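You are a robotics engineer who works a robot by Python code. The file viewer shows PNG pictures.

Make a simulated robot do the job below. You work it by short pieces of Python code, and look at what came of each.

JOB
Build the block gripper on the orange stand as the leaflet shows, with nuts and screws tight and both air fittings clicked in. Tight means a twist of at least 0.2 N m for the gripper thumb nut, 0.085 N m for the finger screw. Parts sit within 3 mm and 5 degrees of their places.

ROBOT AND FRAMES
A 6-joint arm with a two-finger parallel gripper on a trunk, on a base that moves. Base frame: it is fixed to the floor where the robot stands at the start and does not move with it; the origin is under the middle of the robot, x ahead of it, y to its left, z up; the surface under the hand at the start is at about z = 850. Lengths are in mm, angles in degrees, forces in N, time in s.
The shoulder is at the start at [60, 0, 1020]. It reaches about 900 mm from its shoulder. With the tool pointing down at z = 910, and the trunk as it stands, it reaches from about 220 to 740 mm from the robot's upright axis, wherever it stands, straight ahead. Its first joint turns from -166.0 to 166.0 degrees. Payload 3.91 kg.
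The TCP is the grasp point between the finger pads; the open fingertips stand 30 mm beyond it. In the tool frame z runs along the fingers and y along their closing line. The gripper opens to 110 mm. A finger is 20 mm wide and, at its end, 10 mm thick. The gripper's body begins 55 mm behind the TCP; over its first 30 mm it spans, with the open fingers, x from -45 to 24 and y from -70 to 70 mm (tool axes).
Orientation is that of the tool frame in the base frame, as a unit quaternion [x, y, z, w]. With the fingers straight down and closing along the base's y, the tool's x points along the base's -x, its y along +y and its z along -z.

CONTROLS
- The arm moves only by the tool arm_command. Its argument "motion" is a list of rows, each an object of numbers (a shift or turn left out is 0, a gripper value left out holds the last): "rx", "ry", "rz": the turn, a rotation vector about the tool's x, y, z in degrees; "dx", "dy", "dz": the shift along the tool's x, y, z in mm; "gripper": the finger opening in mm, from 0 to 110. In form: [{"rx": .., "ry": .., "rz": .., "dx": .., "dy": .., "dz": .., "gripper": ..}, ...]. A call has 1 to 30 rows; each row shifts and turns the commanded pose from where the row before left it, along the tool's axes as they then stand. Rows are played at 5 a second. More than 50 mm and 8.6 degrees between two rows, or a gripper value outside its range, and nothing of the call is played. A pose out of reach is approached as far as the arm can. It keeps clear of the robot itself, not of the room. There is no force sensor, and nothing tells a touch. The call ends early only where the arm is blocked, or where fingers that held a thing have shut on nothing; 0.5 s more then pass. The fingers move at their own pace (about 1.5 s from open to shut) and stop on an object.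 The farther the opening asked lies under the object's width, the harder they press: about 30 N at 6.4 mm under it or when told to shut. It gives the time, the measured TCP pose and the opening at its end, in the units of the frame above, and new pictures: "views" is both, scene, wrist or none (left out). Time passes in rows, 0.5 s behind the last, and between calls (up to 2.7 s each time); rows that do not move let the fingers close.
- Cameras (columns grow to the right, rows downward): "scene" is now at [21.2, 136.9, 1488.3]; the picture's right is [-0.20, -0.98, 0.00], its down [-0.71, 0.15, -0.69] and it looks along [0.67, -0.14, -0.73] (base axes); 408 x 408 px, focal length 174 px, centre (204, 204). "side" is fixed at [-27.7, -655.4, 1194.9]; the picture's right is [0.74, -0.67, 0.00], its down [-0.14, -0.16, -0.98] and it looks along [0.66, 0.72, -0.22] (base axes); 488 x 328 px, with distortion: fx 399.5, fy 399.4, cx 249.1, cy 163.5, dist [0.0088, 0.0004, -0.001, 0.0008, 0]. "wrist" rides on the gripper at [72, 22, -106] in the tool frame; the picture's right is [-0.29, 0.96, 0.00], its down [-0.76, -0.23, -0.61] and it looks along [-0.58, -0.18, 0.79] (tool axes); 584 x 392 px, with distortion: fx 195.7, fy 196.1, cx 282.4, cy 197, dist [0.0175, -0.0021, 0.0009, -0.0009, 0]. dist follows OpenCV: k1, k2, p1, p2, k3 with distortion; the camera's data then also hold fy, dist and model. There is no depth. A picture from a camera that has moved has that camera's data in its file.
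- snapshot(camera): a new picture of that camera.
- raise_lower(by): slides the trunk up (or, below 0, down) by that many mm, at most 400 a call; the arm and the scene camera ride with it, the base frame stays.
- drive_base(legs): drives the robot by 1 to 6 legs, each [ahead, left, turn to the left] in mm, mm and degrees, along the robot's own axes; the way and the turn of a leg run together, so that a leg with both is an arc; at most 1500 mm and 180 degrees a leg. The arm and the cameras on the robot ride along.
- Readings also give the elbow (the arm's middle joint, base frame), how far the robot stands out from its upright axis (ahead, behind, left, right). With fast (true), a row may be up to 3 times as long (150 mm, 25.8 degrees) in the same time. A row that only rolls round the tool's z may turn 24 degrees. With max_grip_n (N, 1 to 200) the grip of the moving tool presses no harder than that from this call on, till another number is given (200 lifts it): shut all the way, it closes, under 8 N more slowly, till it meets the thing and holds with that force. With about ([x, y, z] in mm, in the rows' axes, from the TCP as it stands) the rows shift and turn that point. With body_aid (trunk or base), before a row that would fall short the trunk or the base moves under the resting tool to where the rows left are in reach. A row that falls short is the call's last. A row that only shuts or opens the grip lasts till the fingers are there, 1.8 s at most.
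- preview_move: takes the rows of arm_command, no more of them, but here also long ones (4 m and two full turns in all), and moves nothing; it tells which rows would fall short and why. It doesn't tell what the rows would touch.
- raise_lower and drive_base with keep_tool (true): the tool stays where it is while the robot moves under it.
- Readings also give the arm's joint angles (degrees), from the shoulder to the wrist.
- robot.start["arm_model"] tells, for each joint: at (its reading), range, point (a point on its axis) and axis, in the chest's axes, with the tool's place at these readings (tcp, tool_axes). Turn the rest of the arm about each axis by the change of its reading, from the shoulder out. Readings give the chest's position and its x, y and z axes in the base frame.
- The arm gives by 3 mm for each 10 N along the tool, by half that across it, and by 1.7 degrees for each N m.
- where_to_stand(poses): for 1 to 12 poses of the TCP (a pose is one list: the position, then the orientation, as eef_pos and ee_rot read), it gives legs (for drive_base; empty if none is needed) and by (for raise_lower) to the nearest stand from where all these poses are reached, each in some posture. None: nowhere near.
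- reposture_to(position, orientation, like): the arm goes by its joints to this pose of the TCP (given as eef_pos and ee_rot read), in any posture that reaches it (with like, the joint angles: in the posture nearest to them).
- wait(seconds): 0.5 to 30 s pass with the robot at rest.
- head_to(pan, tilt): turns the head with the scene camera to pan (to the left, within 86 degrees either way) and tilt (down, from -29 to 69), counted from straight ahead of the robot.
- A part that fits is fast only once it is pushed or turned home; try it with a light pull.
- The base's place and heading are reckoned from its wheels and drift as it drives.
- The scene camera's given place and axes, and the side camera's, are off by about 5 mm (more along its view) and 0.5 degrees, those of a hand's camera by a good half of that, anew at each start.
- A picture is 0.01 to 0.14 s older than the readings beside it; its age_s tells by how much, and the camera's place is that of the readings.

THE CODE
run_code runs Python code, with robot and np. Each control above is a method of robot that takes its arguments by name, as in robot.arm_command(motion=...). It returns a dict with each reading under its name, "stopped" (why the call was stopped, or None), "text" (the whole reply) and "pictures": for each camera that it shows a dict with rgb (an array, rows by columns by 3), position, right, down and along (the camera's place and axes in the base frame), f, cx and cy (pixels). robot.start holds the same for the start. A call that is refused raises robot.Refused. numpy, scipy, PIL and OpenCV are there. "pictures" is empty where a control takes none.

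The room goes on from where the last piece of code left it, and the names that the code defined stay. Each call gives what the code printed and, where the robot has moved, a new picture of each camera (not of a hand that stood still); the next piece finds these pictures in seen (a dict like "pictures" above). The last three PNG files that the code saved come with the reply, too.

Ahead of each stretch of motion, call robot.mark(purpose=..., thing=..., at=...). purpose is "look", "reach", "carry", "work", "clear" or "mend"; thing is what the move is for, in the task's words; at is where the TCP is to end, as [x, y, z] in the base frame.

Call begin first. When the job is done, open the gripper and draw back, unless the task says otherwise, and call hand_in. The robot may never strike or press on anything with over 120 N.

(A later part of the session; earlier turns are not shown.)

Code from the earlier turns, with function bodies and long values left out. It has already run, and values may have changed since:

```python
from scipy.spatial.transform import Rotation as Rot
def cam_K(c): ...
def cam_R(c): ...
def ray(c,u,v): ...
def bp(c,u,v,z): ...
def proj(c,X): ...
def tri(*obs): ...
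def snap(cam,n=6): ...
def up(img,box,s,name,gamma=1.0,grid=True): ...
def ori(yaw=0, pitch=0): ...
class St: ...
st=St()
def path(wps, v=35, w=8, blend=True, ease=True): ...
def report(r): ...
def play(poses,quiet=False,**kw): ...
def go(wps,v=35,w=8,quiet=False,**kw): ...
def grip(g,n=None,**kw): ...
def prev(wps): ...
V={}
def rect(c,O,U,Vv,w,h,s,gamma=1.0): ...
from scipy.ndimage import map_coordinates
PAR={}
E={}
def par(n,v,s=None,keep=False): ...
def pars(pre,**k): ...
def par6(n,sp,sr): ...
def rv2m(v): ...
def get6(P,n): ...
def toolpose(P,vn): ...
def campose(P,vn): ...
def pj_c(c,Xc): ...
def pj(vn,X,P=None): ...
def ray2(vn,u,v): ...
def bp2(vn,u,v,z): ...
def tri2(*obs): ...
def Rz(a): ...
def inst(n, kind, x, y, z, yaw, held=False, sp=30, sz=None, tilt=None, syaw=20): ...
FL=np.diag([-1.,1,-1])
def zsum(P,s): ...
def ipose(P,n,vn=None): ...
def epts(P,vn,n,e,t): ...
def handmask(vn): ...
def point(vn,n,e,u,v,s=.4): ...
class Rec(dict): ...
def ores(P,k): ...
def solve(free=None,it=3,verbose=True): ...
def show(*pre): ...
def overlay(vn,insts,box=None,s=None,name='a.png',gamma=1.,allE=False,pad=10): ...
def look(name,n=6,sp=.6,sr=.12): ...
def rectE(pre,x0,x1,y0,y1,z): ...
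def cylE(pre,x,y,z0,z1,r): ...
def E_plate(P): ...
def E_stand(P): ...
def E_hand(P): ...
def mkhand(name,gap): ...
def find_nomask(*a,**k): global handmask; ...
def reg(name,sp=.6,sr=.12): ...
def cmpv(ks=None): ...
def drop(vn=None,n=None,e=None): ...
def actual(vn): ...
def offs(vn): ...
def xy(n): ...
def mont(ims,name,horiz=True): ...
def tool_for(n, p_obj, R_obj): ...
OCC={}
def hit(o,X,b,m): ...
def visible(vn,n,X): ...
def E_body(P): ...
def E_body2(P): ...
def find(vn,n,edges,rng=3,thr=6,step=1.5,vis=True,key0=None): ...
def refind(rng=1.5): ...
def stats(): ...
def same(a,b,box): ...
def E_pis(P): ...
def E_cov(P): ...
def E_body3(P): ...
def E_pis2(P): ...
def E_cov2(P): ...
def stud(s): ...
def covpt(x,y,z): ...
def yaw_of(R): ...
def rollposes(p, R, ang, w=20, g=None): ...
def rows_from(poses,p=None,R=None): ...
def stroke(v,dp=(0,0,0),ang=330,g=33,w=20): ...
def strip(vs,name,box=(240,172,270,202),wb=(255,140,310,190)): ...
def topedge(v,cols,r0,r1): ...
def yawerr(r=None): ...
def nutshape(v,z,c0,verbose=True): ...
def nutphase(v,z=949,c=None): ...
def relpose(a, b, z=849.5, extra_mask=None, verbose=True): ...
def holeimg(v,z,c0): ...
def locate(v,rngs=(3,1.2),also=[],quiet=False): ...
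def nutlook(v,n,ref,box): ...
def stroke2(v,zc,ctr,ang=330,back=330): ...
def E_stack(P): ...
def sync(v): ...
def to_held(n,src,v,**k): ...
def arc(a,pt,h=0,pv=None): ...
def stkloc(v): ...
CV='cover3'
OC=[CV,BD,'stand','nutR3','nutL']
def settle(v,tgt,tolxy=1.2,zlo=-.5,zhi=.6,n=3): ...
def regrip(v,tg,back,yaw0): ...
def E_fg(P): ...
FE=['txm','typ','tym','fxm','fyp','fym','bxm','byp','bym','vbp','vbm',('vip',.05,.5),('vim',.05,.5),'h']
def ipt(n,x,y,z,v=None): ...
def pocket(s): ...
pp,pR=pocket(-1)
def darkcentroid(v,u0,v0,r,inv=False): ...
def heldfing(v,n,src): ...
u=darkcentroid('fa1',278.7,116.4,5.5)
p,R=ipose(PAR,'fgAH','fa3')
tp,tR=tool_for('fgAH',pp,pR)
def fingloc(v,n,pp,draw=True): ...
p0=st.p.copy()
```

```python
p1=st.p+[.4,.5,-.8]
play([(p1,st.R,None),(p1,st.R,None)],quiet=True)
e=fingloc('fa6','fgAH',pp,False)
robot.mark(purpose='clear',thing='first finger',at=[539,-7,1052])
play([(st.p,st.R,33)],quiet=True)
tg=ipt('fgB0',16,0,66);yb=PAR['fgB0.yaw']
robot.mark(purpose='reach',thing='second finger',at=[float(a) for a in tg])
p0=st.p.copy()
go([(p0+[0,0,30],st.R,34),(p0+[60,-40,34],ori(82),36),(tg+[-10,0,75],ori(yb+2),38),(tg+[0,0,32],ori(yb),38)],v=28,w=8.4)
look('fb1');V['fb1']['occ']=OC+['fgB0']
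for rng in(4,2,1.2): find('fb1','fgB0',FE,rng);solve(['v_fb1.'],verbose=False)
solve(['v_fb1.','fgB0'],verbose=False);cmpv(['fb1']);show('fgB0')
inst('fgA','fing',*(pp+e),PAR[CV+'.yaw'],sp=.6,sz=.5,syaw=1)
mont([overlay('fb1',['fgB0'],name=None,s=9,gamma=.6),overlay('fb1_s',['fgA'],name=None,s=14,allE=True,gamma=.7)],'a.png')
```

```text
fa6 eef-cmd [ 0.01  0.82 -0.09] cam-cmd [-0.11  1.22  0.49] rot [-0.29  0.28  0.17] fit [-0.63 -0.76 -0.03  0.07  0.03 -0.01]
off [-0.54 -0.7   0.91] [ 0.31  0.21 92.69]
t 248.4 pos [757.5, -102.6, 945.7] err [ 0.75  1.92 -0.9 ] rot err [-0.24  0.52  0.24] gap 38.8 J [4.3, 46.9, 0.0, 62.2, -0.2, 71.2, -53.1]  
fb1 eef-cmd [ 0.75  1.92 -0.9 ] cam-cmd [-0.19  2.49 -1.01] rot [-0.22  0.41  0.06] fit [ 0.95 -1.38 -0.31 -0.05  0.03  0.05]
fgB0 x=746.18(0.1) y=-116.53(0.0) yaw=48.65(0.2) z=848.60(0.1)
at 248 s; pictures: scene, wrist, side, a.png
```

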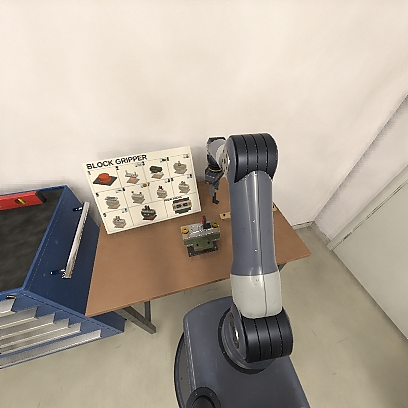

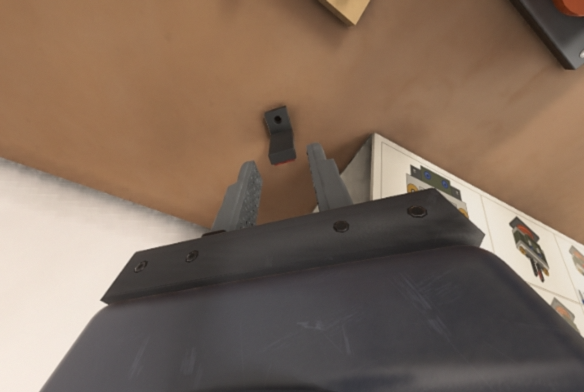

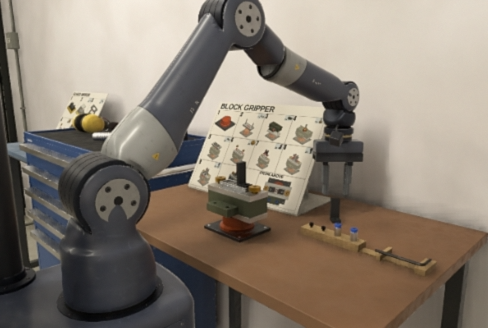

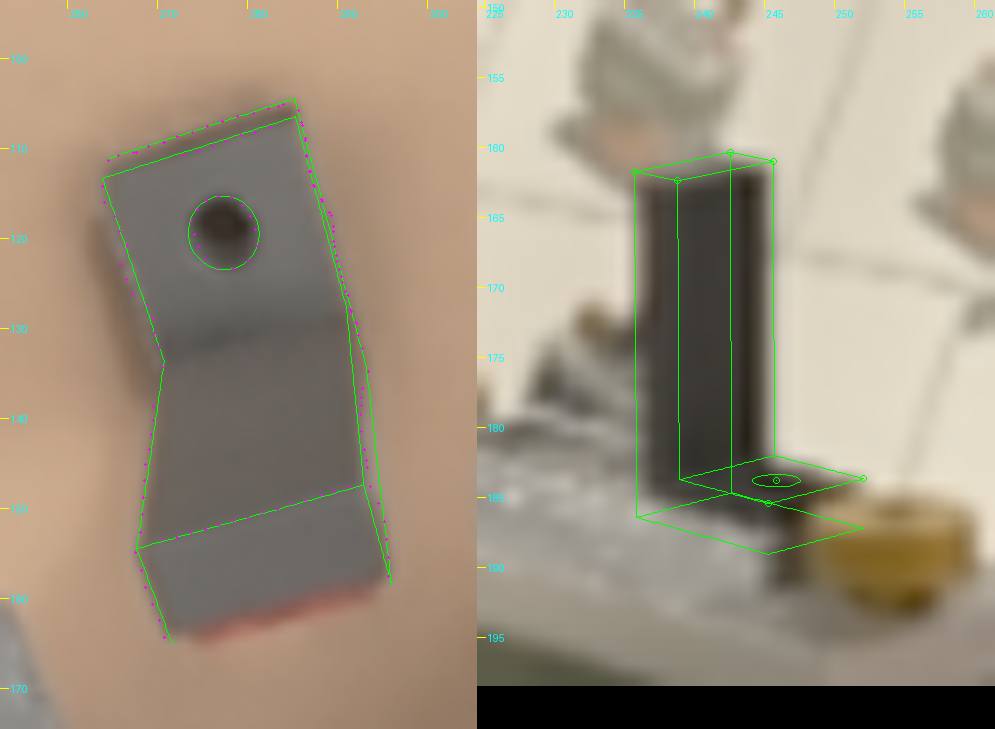

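```python
sync('fb1');tg=ipt('fgB0',16,0,66);yb=PAR['fgB0.yaw']
go([(tg+[0,0,22],ori(yb),33),(tg,ori(yb),33)],v=14)
grip(0)
look('fb2');heldfing('fb2','fgBH','fgB0')
OC=OC+['fgA']
pp,pR=pocket(1);pp=pp+[0,0,.6];tp,tR=tool_for('fgBH',pp+[0,0,7.5],pR);print(pp,tp)
robot.mark(purpose='carry',thing='second finger into the left pocket',at=[float(tp[0]),float(tp[1]),float(tp[2]-7.5)])
p0=st.p.copy()
go([(p0+[-5,-3,45],st.R),([680,-85,1025],ori(15)),([600,10,1045],ori(-55)),(tp+[12,9,16],ori(-85)),(tp+[0,0,8],tR),(tp,tR)],v=22,w=8)
e=fingloc('fb3','fgBH',pp)
overlay('fb2',['fgBH'],name='b.png',s=7,gamma=.6,allE=True)
```

```text
t 249.6 pos [757.0, -104.2, 916.0] err [0.25 0.32 1.4 ] rot err [ 0.15 -0.06 -0.24] gap 33.1 J [4.7, 48.9, 0.0, 64.6, 0.2, 66.4, -53.1]  
t 250.4 pos [757.0, -103.8, 916.2] err [0.25 0.72 1.6 ] rot err [ 0.1   0.05 -0.24] gap 20.7 J [4.6, 48.9, 0.0, 64.5, 0.1, 66.5, -53.0]  
fgBH x=-15.56(0.1) y=0.28(0.1) yaw=-0.06(0.2) z=-66.95(0.2) ta=0.01(0.1) tb=0.07(0.1)
fb2 eef-cmd [0.25 0.72 1.6 ] cam-cmd [-0.75  1.71  0.48] rot [ 0.06 -0.03 -0.24] fit [0. 0. 0. 0. 0. 0.]
[535.67  39.95 955.39] [ 536.1    24.47 1029.86]
t 255.7 pos [533.6, 27.0, 1029.9] err [-2.5   2.53  0.04] rot err [ 0.08 -0.33  0.26] gap 20.7 J [-14.8, 10.0, 0.0, 101.0, -0.2, 68.8, 102.2]  
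fb3 eef-cmd [-2.5   2.53  0.04] cam-cmd [-3.16  0.44  0.5 ] rot [-0.11 -0.25  0.16] fit [-0.27  0.63 -0.31  0.14  0.01  0.15]
off [-3.24  1.11  7.7 ] [  0.24   0.02 -87.17]
at 256 s; pictures: scene, wrist, side, a.png, b.png
```

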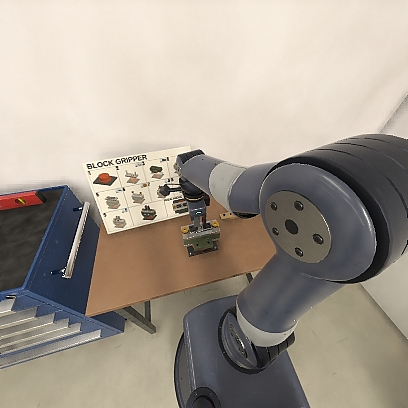

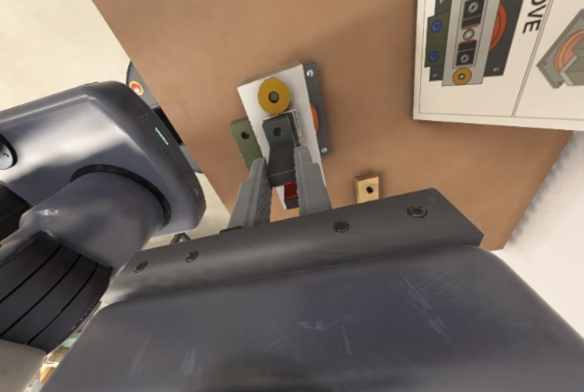

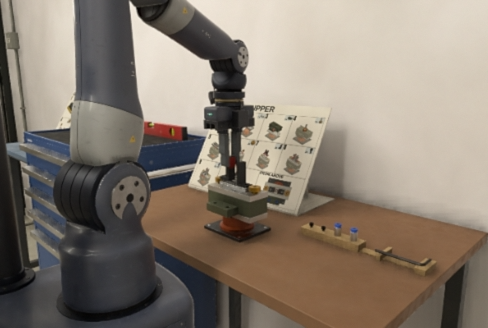

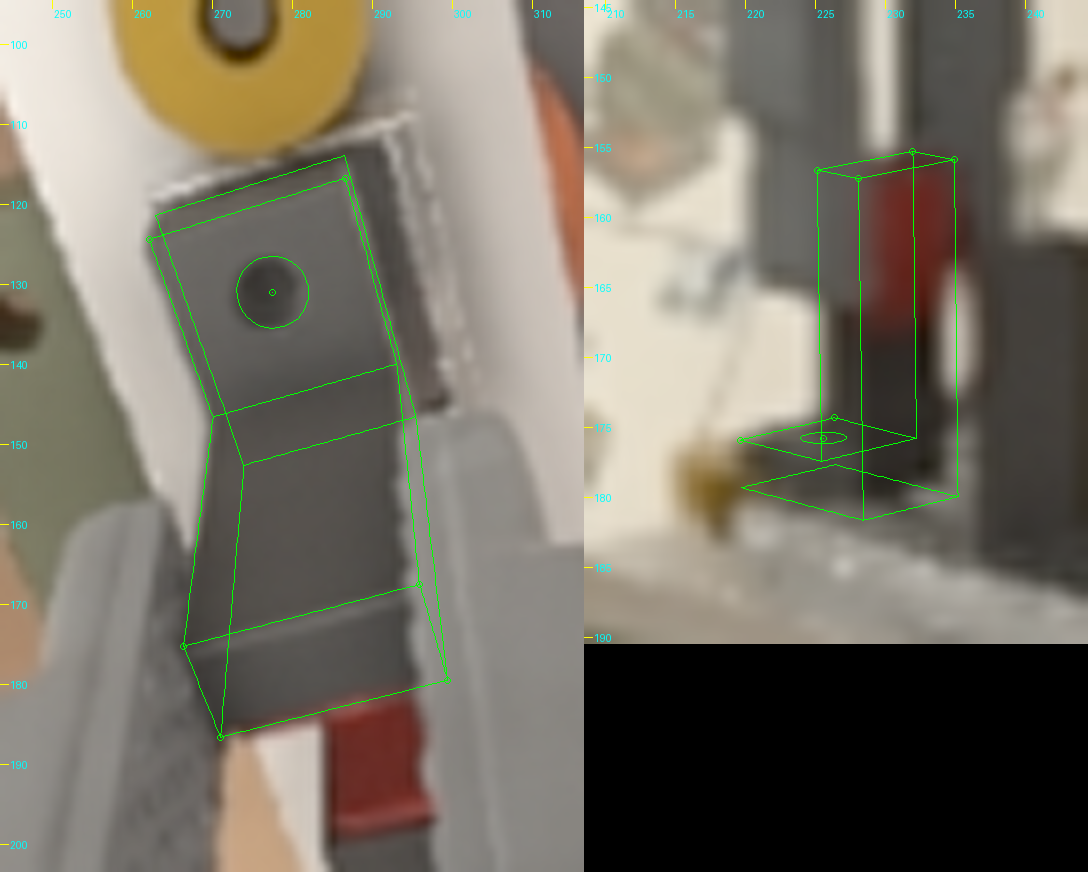

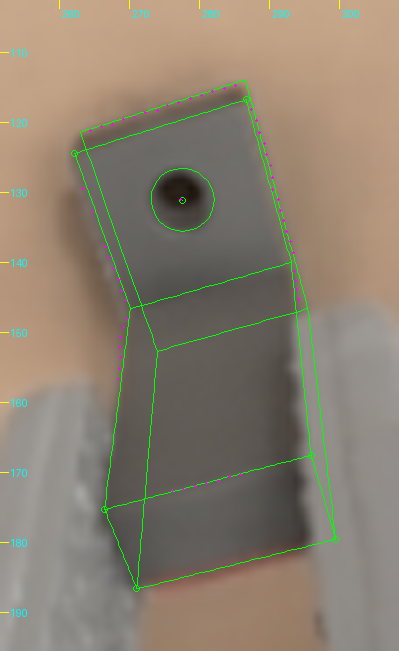

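```python
play([(st.p+[-e[0]*.85,-e[1]*.6,-2.3],Rot.from_euler('z',-.3,degrees=True)*st.R,None)],quiet=True)
e=fingloc('fb4','fgBH',pp,False)
assert np.abs(e[:2]).max()<2
p1=st.p+[-e[0]*.9,(.3-e[1])*.9,0]
play([(p1+[0,0,-.5],st.R,None),(p1+[0,0,-e[2]*.5],st.R,None),(p1+[0,0,-e[2]+.7],st.R,None)],quiet=True)
e=fingloc('fb5','fgBH',pp)
```

```text
fb4 eef-cmd [-0.65  0.59 -0.66] cam-cmd [-1.75  1.06  0.86] rot [-0.12 -0.09 -0.03] fit [ 0.04 -0.46 -0.71  0.08 -0.02  0.1 ]
off [ 1.23 -0.11  5.33] [  0.11  -0.05 -87.7 ]
fb5 eef-cmd [-0.95  0.62 -1.83] cam-cmd [-1.29  1.41 -1.15] rot [-0.21 -0.26 -0.01] fit [ 0.13 -0.87 -0.31  0.07  0.09  0.13]
off [ 0.74  0.08 -0.93] [  0.17  -0.15 -87.66]
at 257 s; pictures: scene, wrist, side, a.png
```

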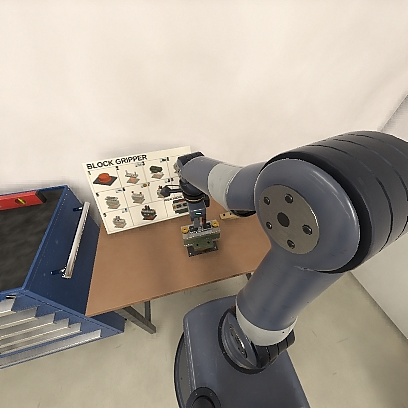

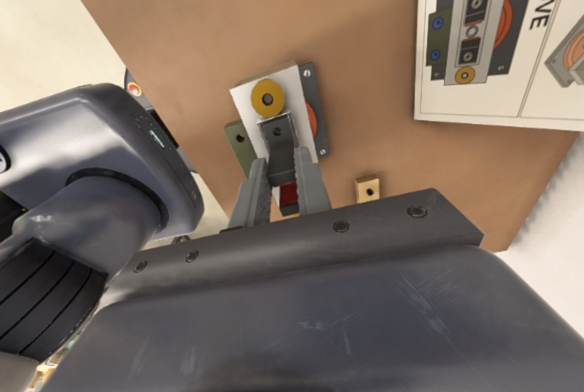

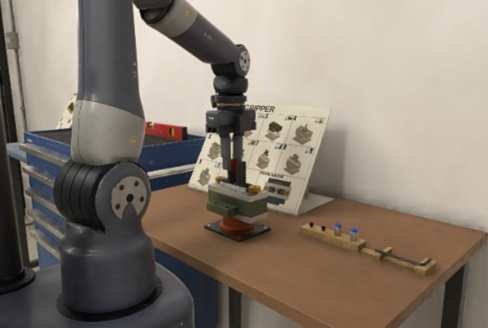

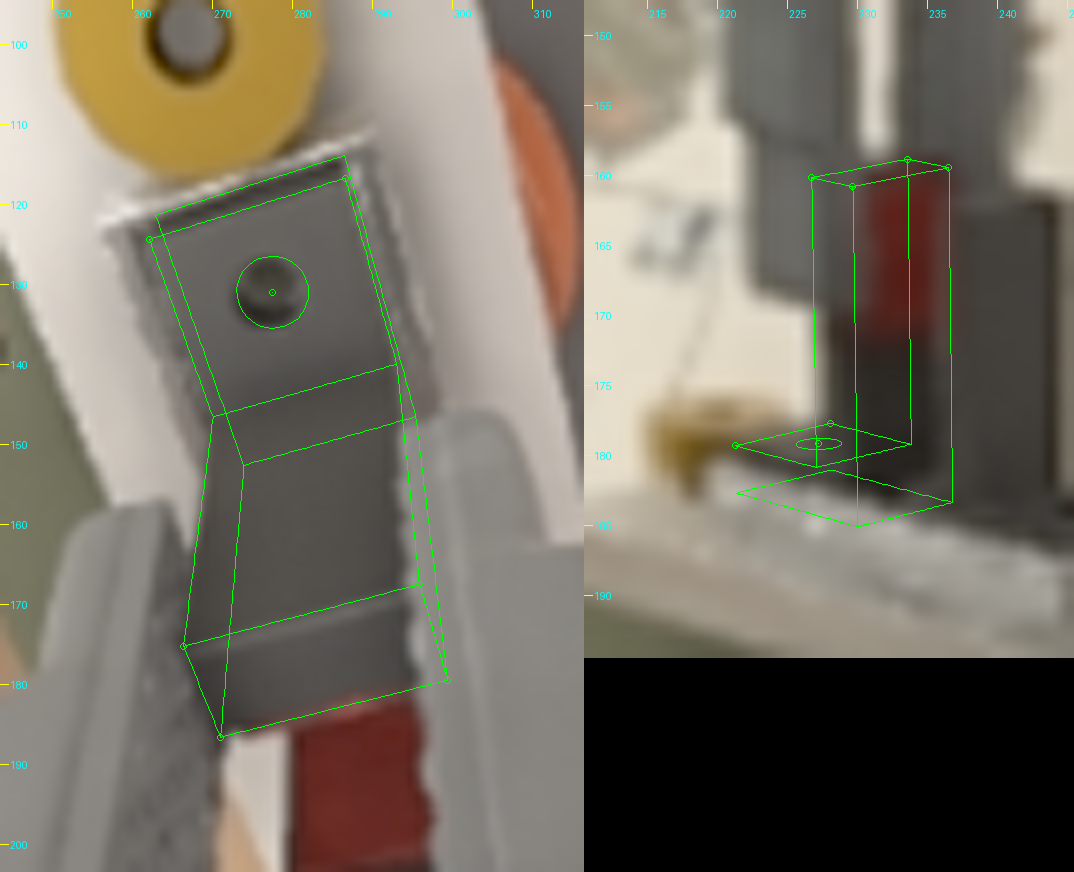

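```python
inst('fgB','fing',*(pp+e+[-.6,0,.4]),PAR[CV+'.yaw']-180,sp=.6,sz=.5,syaw=1)
mont([up(V['nut1']['rgb'],(450,88,532,135),10,None,.5),up(V['cov1']['rgb'],(0,110,62,182),9,None,.5)],'a.png')
mont([up(V['fb5_s']['rgb'],(298,215,368,255),12,None,.6),up(V['nutA9']['rgb'],(485,62,584,125),8,None,.5)],'b.png')
mont([up(V['nut1']['rgb'],(95,0,310,100),4,None,.6),up(V['fa6']['rgb'],(0,225,50,262),14,None,.7)],'c.png')
```

```text
at 257 s; pictures: a.png, b.png, c.png
```

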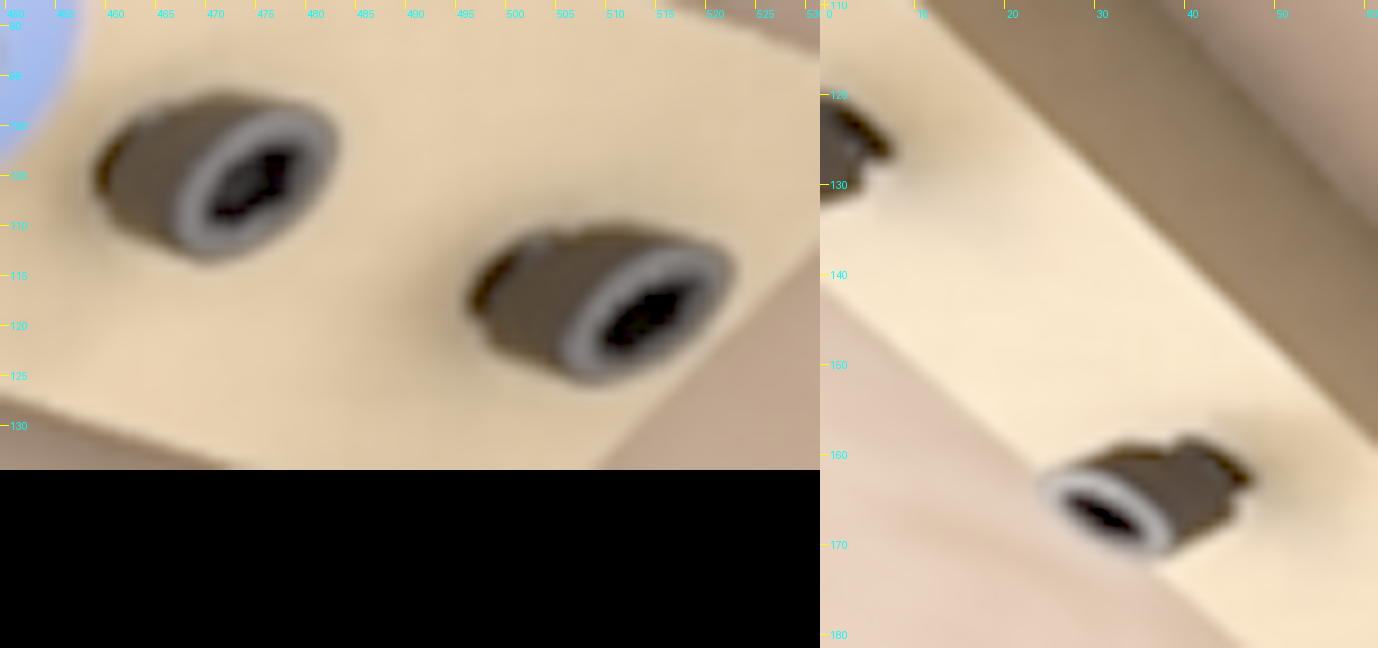

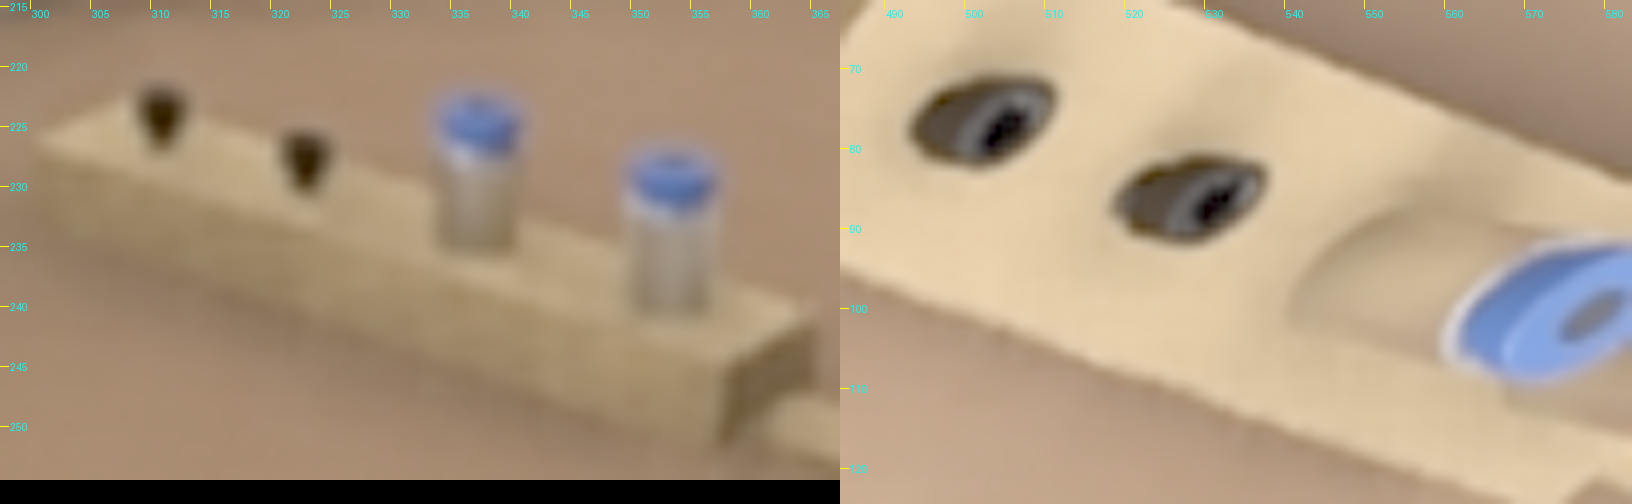

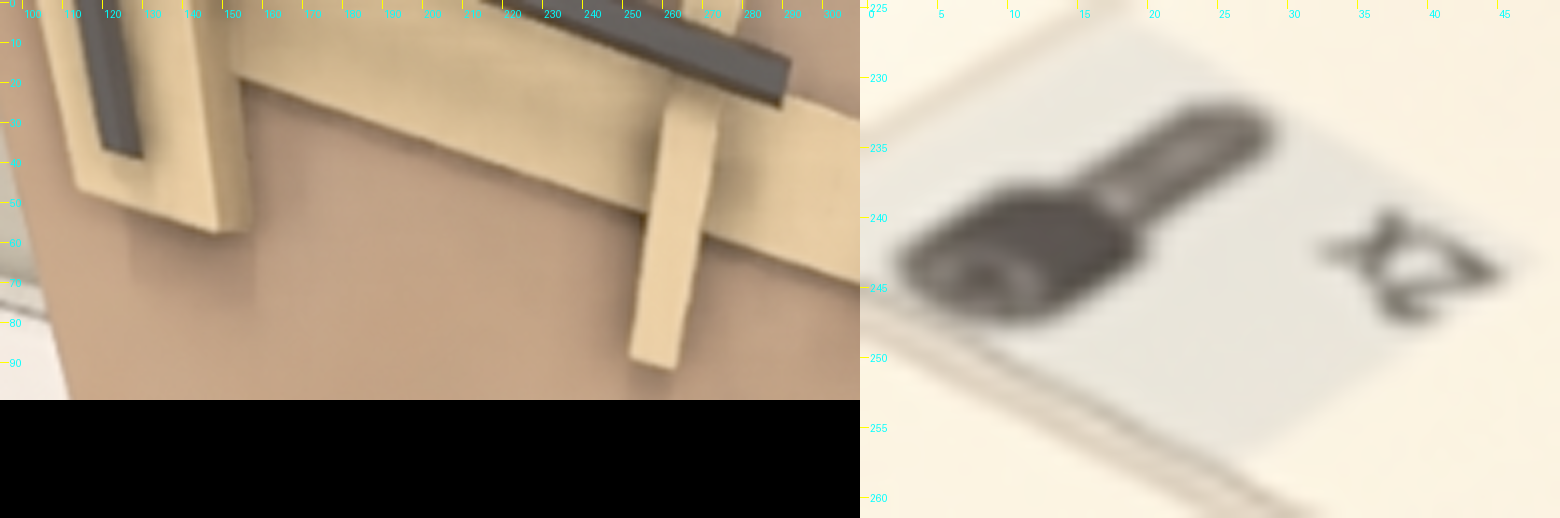

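```python
print('s1',tri2(('nut1',514,119),('nutA9',505.2,77.2),('fb5_s',311,222.6)))
print('s2',tri2(('nut1',475,106),('cov1',31.3,166.3),('nutA9',531.2,86.8),('fb5_s',323,226.2)))
print('f1',tri2(('nut1',441,95.3),('cov1',56,211),('nutA9',578.5,101),('body1',148.5,177.3),('fb5_s',337.4,223.6)))
print('f2',tri2(('nut1',383.5,75),('cov1',92,239.3),('body1',126.8,146.2),('fb5_s',353.7,228.5)))
print('rack top corner',tri2(('nutA9',468,89.5),('fb5_s',300.3,226.3),('nut1',545.5,96.5)),tri2(('body1',144.5,116.5),('fb5_s',358,245.3),('nut1',351,28)))
print('key tip',tri2(('pis1',144.5,23),('body1',116.5,80),('nut1',291,20.5),('plate1_s',374.5,249.3)))
print('key short end',tri2(('pis1',201.5,148),('nut1',125,38),('plate1_s',430.7,258.8)))
print('key bend',tri2(('pis1',166.3,142.7),('plate1_s',422.3,265)))
```

```text
s1 (array([ 643.82, -122.52,  874.11]), [array([ 0.6, -0.6]), array([ 0.5, -0.5]), array([-0. ,  0.2])])
s2 (array([ 645.38, -154.42,  874.14]), [array([ 0.4, -0.5]), array([-0. , -0.3]), array([ 0.7, -0.3]), array([-0.1,  0.3])])
f1 (array([ 647.55, -190.92,  889.46]), [array([ 1.5, -0.4]), array([-0.2,  0.3]), array([ 0.7, -0.8]), array([ 0.3, -0.3]), array([0.4, 0.4])])
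f2 (array([ 649.64, -228.47,  889.58]), [array([-0.4,  0.6]), array([-0.6, -0. ]), array([-0. , -0.2]), array([0.1, 0.1])])
rack top corner (array([ 626.23, -106.14,  864.7 ]), [array([ 0.5, -0.4]), array([-0.2,  0.4]), array([ 0.7, -0.5])]) (array([ 634.43, -248.69,  863.71]), [array([-0.3, -0.1]), array([-0.5,  0.2]), array([ 0. , -0.1])])
key tip (array([ 642.19, -282.64,  863.54]), [array([-0.5, -0. ]), array([0. , 0.2]), array([0. , 0.5]), array([0.4, 0.5])])
key short end (array([ 680.01, -372.69,  863.62]), [array([-0.2,  0.6]), array([0.9, 0.9]), array([-0.9,  0.4])])
key bend (array([ 646.03, -374.14,  863.96]), [array([0., 0.]), array([-0.,  0.])])
at 257 s; pictures: none, as the robot has not moved
```

```python
pars('sc',R=(5,.3),h=(6,.3),L=(14,2))
def E_sc(P):
    d={'top':('C',(0,0,0),P['sc.R']),'low':('C',(0,0,-P['sc.h']),P['sc.R']),'c':('P',(0,0,0)),'tip':('C',(0,0,-P['sc.h']-P['sc.L']),2.8)};d.update(cylE('h',0,0,-P['sc.h'],0,P['sc.R']));d.update(cylE('s',0,0,-P['sc.h']-P['sc.L'],-P['sc.h'],3));return d
E['screw']=E_sc;OCC['screw']=lambda P:[('cyl',0,0,-6,0,5),('cyl',0,0,-20,0,3)]
pars('rk',L=(71.5,2),W=(16,2),H=(15,2))
E['rack']=lambda P:{**rectE('t',-P['rk.L'],P['rk.L'],-P['rk.W'],P['rk.W'],0)};OCC['rack']=lambda P:[((-P['rk.L'],-P['rk.W'],-15),(P['rk.L'],P['rk.W'],0))]
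pars('ft',R=(7.5,1),r=(3,1))
E['fit']=lambda P:{'top':('C',(0,0,0),P['ft.R']),'in':('C',(0,0,0),P['ft.r']),'c':('P',(0,0,0)),'low':('C',(0,0,-25),8),**cylE('b',0,0,-25,-6,8)};OCC['fit']=lambda P:[('cyl',0,0,-25,0,7.5)]
inst('s1','screw',643.8,-122.5,874.1,0,syaw=.01);inst('s2','screw',645.4,-154.4,874.1,0,syaw=.01)
inst('f1','fit',647.5,-190.9,889.5,0,syaw=.01);inst('f2','fit',649.6,-228.5,889.5,0,syaw=.01);inst('rack','rack',646.4,-176.5,864.3,93.3)
RK=['rack','s1','s2','f1','f2'];RE=['txp','txm','typ','tym']
rv=['nut1','nut2','cov1','body1','body2','nutA9','stk1','fb5_s']
for v in rv: V[v]['occ']=list(set(V[v].get('occ',[])+RK))
for rng in(2.5,1.2):
    for v in rv:
        find(v,'rack',RE,rng)
        for n in('f1','f2'): find(v,n,['top'],1.5)
    for v,n,u,w in(('nut1','s1',514,119),('nutA9','s1',505.2,77.2),('nut1','s2',475,106),('cov1','s2',31.3,166.3),('nutA9','s2',531.2,86.8),('fb5_s','s1',311,222.6),('fb5_s','s2',323,226.2)): point(v,n,'c',u,w)
    solve(['rack','rk.','s1.','s2.','f1.','f2.','ft.','v_nut1.','v_nut2.'])
show('rk','rack','ft','s1','s2','f1','f2')
OC=OC+['fgB']
sync('fb5')
robot.mark(purpose='clear',thing='second finger',at=[536,25,1055])
play([(st.p,st.R,33)],quiet=True)
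yS=-87.5;tg=ipt('s2',0,0,24.3)-Rz(yS)@[3.5,0,0]
robot.mark(purpose='reach',thing='first finger screw',at=[float(a) for a in tg])
p0=st.p.copy()
go([(p0+[0,0,32],st.R,33),(p0+[45,-40,32],st.R,30),(tg+[-3,5,65],ori(yS),24),(tg+[0,0,17],ori(yS),24)],v=28)
def rackloc(v,extra=[]):
    look(v);V[v]['occ']=RK+OC+extra
    for rng in(4,2,1.2):
        find(v,'rack',RE,rng)
        for n in('f1','f2'):
            if n in RK: find(v,n,['top'],rng)
        solve(['v_'+v+'.'],verbose=False)
    cmpv([v])
rackloc('sa1')
mont([overlay('sa1',['rack','s1','s2','f1'],name=None,s=6,allE=True,box=(235,60,330,200),gamma=.7),overlay('sa1_s',['fgA','fgB'],name=None,s=14,allE=True,gamma=.7)],'a.png')
```

```text
median px 0.27 n 1415
median px 0.26 n 1439
rk L=72.05(0.1) W=16.15(0.0) H=15.00(-1.0)
rack x=646.17(0.1) y=-176.34(0.1) yaw=92.86(0.1) z=864.70(0.1)
ft R=7.41(0.0) r=3.00(1.0)
s1 x=643.39(0.2) y=-122.36(0.3) yaw=0.00(0.0) z=874.26(0.3)
s2 x=644.99(0.2) y=-154.40(0.2) yaw=0.00(0.0) z=874.12(0.2)
f1 x=646.97(0.1) y=-190.86(0.1) yaw=0.00(0.0) z=889.31(0.1)
f2 x=648.86(0.1) y=-228.59(0.1) yaw=0.00(0.0) z=889.47(0.1)
t 261.1 pos [643.7, -150.3, 914.1] err [-1.13  0.61 -1.32] rot err [ 0.    0.   -0.23] gap 23.5 J [11.7, 35.3, 0.0, 89.3, 0.0, 55.4, 76.1]  
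sa1 eef-cmd [-1.13  0.61 -1.32] cam-cmd [-0.84  0.22 -2.89] rot [ 0.    0.1  -0.23] fit [-1.69  0.44  0.65  0.    0.05  0.01]
at 261 s; pictures: scene, wrist, side, a.png
```

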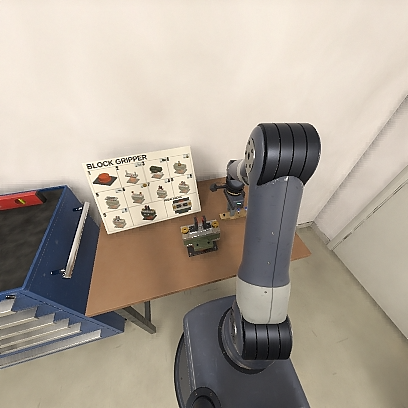

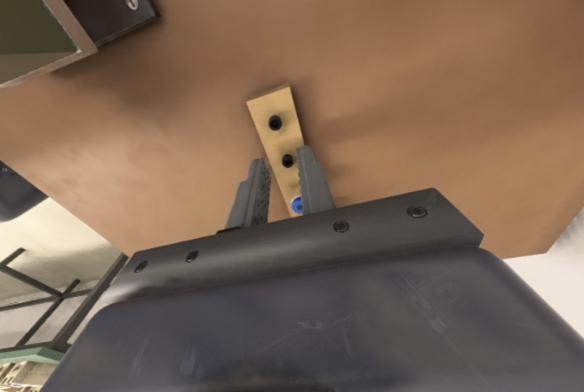

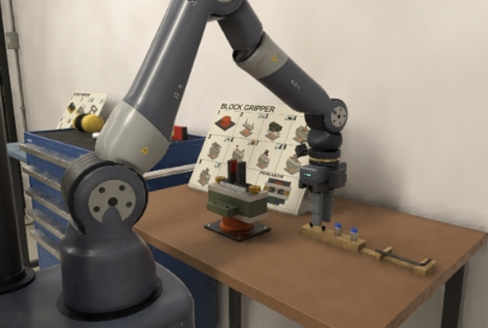

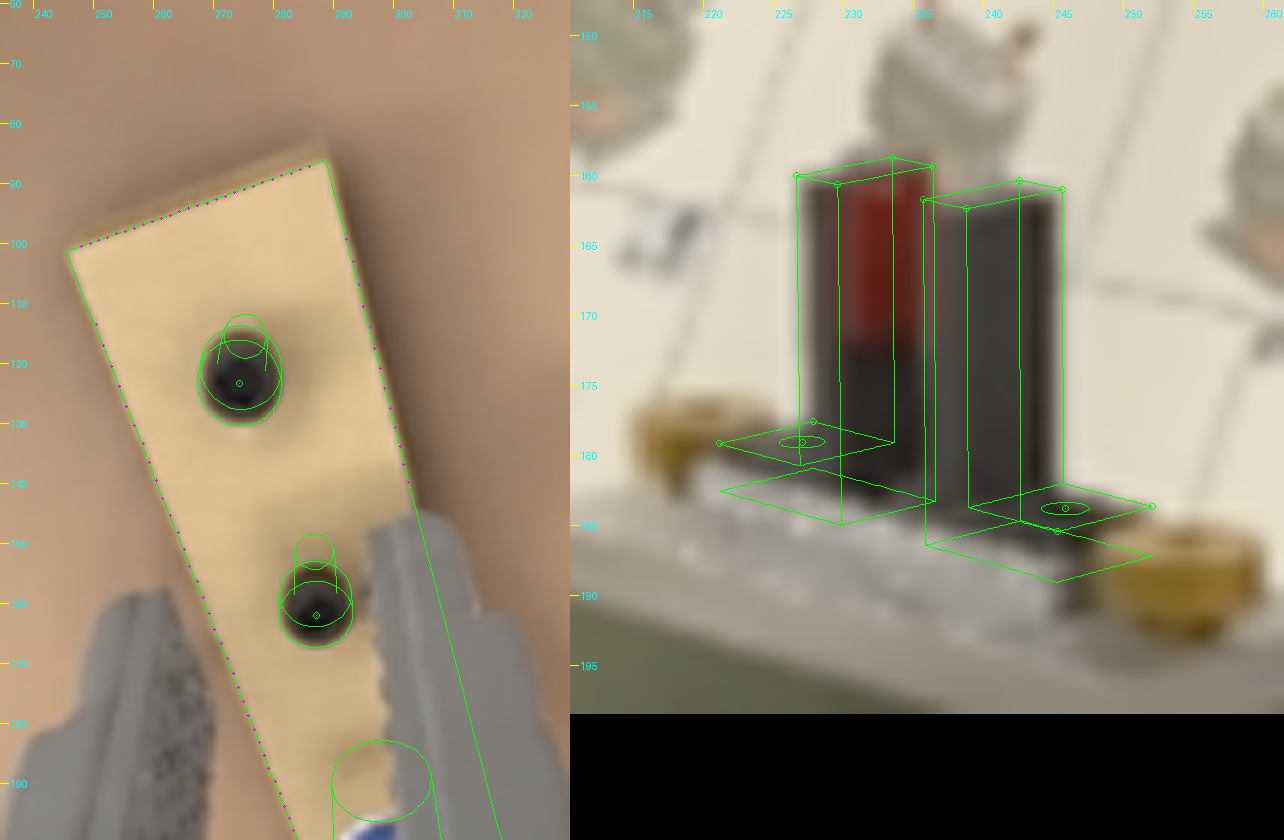

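```python
import inspect
print(st.p, st.g, yawerr())
print(RK)
```

```text
[ 644.83 -150.91  915.42] 24.0 -0.23273266105324691
['rack', 's1', 's2', 'f1', 'f2']
at 261 s; pictures: none, as the robot has not moved
```

```python
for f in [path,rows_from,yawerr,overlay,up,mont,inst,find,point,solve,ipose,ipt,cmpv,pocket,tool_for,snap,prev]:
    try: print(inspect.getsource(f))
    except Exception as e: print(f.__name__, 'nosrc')
print(E['screw'].keys(), OCC.get('screw'))
print(actual('sa1')[0], ipt('s2',0,0,0), ipt('s1',0,0,0), yS)
overlay('sa1',['s1','s2','f1','f2','rack'],box=(0,0,584,392),s=2,name='a.png',allE=True)
```

```text
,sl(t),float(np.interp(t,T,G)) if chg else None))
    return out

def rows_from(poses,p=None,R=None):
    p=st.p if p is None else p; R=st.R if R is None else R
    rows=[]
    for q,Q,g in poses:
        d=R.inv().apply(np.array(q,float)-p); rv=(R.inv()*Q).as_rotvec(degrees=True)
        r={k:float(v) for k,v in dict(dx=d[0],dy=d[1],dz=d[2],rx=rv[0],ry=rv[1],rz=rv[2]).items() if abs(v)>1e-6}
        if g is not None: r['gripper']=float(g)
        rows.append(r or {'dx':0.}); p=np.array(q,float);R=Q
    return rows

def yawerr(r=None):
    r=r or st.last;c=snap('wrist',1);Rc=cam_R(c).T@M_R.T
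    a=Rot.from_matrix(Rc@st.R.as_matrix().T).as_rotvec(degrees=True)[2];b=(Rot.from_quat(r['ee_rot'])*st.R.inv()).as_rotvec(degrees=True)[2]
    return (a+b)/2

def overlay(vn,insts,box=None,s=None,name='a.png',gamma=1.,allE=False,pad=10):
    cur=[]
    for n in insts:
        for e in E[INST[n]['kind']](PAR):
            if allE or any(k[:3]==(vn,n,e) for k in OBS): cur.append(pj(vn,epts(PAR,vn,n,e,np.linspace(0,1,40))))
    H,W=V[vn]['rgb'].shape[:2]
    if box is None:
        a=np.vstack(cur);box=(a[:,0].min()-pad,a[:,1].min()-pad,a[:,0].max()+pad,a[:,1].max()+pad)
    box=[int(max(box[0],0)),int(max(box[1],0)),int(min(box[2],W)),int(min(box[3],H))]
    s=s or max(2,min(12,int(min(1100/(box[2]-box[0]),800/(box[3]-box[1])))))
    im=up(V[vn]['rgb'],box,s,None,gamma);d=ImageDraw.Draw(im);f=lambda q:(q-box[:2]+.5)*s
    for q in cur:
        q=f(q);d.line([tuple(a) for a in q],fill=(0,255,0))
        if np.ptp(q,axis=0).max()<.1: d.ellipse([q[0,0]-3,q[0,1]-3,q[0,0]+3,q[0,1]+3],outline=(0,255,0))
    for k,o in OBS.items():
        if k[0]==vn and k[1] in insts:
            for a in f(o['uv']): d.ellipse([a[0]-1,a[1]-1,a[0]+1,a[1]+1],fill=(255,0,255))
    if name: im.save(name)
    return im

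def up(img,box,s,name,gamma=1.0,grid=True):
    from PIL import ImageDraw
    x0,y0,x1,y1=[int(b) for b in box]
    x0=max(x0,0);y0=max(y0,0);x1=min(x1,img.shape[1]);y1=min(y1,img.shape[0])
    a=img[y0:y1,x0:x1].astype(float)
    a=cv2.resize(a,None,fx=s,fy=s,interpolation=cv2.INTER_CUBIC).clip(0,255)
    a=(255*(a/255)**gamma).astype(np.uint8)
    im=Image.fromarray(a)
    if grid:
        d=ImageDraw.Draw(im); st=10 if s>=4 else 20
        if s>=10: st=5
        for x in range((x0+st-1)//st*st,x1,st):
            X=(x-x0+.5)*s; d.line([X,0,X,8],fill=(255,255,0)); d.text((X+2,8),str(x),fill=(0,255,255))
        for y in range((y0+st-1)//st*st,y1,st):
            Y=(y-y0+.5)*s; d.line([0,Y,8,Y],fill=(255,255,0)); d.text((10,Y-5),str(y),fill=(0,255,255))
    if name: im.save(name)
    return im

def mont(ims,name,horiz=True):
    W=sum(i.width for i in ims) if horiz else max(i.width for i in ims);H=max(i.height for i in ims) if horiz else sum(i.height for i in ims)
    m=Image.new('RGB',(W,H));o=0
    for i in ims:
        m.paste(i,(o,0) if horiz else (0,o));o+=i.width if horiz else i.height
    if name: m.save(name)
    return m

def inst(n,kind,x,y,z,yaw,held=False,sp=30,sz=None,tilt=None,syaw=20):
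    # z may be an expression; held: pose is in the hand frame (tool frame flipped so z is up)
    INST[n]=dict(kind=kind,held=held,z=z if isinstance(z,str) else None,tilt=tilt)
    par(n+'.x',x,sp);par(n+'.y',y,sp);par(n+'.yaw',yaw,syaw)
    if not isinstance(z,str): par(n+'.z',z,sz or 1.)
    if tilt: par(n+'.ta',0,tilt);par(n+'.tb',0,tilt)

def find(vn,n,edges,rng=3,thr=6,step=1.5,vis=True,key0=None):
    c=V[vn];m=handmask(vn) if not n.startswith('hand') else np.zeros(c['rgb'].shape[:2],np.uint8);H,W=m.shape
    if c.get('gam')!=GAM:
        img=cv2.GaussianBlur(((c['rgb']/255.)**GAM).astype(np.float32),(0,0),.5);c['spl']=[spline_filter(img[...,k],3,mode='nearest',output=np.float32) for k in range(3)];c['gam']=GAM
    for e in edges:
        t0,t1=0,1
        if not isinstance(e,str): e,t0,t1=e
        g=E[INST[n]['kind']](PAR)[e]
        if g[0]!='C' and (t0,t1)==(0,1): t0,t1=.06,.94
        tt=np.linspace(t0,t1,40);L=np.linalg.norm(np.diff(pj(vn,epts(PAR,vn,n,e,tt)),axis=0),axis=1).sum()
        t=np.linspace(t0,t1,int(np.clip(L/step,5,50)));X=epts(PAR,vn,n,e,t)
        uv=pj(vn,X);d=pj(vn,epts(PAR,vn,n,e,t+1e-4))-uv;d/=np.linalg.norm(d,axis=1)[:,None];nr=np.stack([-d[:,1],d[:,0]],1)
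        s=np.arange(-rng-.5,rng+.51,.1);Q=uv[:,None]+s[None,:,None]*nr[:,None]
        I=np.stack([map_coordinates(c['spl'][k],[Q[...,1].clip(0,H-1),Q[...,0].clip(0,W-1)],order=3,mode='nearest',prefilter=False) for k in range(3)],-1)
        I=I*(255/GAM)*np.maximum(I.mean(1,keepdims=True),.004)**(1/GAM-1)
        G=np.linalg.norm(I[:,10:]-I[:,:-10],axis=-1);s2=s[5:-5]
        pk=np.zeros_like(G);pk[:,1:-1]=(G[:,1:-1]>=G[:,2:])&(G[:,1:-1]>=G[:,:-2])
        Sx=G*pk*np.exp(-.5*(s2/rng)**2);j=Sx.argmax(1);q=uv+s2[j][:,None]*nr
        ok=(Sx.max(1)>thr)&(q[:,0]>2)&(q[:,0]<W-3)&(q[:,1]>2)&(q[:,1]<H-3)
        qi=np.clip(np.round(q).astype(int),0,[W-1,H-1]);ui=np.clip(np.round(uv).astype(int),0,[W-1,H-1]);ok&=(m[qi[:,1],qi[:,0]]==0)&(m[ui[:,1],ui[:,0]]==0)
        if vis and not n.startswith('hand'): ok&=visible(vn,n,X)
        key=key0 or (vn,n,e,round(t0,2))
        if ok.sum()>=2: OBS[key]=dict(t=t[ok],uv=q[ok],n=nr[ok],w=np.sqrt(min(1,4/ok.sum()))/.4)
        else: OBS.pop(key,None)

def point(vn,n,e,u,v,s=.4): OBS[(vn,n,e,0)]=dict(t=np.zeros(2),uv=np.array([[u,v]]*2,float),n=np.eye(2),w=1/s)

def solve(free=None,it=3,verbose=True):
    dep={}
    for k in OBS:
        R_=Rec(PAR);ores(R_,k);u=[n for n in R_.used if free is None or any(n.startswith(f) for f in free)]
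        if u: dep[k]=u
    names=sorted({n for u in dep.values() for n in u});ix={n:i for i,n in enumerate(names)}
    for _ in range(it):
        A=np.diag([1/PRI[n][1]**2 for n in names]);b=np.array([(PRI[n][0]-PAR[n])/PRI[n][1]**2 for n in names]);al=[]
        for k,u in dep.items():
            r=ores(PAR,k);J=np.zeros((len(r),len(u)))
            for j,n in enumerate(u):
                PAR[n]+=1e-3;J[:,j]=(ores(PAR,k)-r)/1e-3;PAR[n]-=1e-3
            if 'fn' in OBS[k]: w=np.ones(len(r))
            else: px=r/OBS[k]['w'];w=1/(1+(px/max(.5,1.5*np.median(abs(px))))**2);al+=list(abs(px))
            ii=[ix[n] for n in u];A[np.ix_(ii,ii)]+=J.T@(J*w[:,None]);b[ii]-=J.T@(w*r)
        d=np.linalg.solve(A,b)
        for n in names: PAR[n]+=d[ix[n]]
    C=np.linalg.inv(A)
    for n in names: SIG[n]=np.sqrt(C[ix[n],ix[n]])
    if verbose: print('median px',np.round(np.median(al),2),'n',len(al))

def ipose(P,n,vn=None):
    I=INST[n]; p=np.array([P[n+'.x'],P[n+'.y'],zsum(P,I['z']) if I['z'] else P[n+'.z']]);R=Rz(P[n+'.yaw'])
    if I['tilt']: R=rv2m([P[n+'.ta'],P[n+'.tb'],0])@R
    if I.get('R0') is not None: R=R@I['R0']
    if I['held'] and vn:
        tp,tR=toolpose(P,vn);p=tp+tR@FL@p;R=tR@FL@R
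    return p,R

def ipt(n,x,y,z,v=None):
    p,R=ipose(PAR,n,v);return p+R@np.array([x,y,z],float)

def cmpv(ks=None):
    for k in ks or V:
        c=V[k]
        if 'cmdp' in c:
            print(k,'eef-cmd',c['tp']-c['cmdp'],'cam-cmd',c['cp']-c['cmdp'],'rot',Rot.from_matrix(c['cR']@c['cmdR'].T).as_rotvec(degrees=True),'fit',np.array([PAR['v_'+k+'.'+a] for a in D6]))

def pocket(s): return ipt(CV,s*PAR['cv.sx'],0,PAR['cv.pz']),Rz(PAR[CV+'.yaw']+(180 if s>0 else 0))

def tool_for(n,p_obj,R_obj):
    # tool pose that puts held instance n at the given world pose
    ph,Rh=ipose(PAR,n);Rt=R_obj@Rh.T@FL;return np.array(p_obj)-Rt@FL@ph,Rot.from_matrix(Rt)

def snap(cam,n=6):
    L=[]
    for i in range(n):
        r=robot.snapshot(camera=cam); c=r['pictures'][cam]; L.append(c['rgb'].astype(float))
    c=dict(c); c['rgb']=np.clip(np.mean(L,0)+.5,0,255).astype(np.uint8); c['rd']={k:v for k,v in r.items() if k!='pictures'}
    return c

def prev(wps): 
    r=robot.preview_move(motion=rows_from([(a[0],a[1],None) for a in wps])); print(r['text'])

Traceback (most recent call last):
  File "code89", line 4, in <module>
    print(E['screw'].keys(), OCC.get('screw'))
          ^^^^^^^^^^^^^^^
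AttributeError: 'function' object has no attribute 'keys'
at 261 s; pictures: none, as the robot has not moved
```

```python
print(E['screw'](PAR))
print(actual('sa1')[0], ipt('s2',0,0,0), ipt('s1',0,0,0), yS)
print({k:round(v,2) for k,v in PAR.items() if k.startswith(('sc','fg','fi','cv.','ft','rk'))})
overlay('sa1',['s1','s2','f1','f2','rack'],box=(0,0,584,392),s=2,name='a.png',allE=True)
up(V['sa1']['rgb'],(200,130,380,280),6,'b.png',.8)
```

```text
{'top': ('C', (0, 0, 0), 5.0), 'low': ('C', (0, 0, -6.0), 5.0), 'c': ('P', (0, 0, 0)), 'tip': ('C', (0, 0, -20.0), 2.8), 'hl': ('S', (0, 0, -6.0), (0, 0, 0), 5.0), 'hr': ('S', (0, 0, -6.0), (0, 0, 0), -5.0), 'sl': ('S', (0, 0, -20.0), (0, 0, -6.0), 3), 'sr': ('S', (0, 0, -20.0), (0, 0, -6.0), -3)}
[ 642.3  -150.25  913.18] [ 644.99 -154.4   874.12] [ 643.39 -122.36  874.26] -87.5
{'cv.H': np.float64(11.08), 'cv.bx': np.float64(42.09), 'cv.by': np.float64(13.9), 'cv.bh': np.float64(20.67), 'cv.pz': np.float64(17.0), 'cv.p0': np.float64(9.16), 'cv.p1': np.float64(42.01), 'cv.pw': np.float64(12.21), 'cv.sx': np.float64(30.95), 'cv.sr': np.float64(3.0), 'cv.cr': np.float64(7.0), 'cv.hr': np.float64(4.52), 'fg.x0': np.float64(-8.83), 'fg.x1': np.float64(20.98), 'fg.xb': np.float64(11.14), 'fg.w': np.float64(10.45), 'fg.fh': np.float64(8.08), 'fg.H': np.float64(56.12), 'fg.hr': np.float64(3.75), 'fgA0.x': np.float64(424.02), 'fgA0.y': np.float64(112.53), 'fgA0.yaw': np.float64(55.66), 'fgA0.z': np.float64(849.79), 'fgB0.x': np.float64(746.18), 'fgB0.y': np.float64(-116.53), 'fgB0.yaw': np.float64(48.65), 'fgB0.z': np.float64(848.6), 'fgAH.x': np.float64(-14.75), 'fgAH.y': np.float64(0.5), 'fgAH.yaw': np.float64(-0.04), 'fgAH.z': np.float64(-65.24), 'fgAH.ta': np.float64(0.02), 'fgAH.tb': np.float64(-0.54), 'fgA.x': 537.86, 'fgA.y':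 -22.58, 'fgA.yaw': 92.52, 'fgA.z': 955.7, 'fgBH.x': np.float64(-15.56), 'fgBH.y': np.float64(0.28), 'fgBH.yaw': np.float64(-0.06), 'fgBH.z': np.float64(-66.95), 'fgBH.ta': np.float64(0.01), 'fgBH.tb': np.float64(0.07), 'fgB.x': 535.81, 'fgB.y': 40.03, 'fgB.yaw': -87.48, 'fgB.z': 954.86, 'sc.R': 5.0, 'sc.h': 6.0, 'sc.L': 14.0, 'rk.L': np.float64(72.05), 'rk.W': np.float64(16.15), 'rk.H': 15.0, 'ft.R': np.float64(7.41), 'ft.r': np.float64(3.0)}
at 261 s; pictures: a.png, b.png
```

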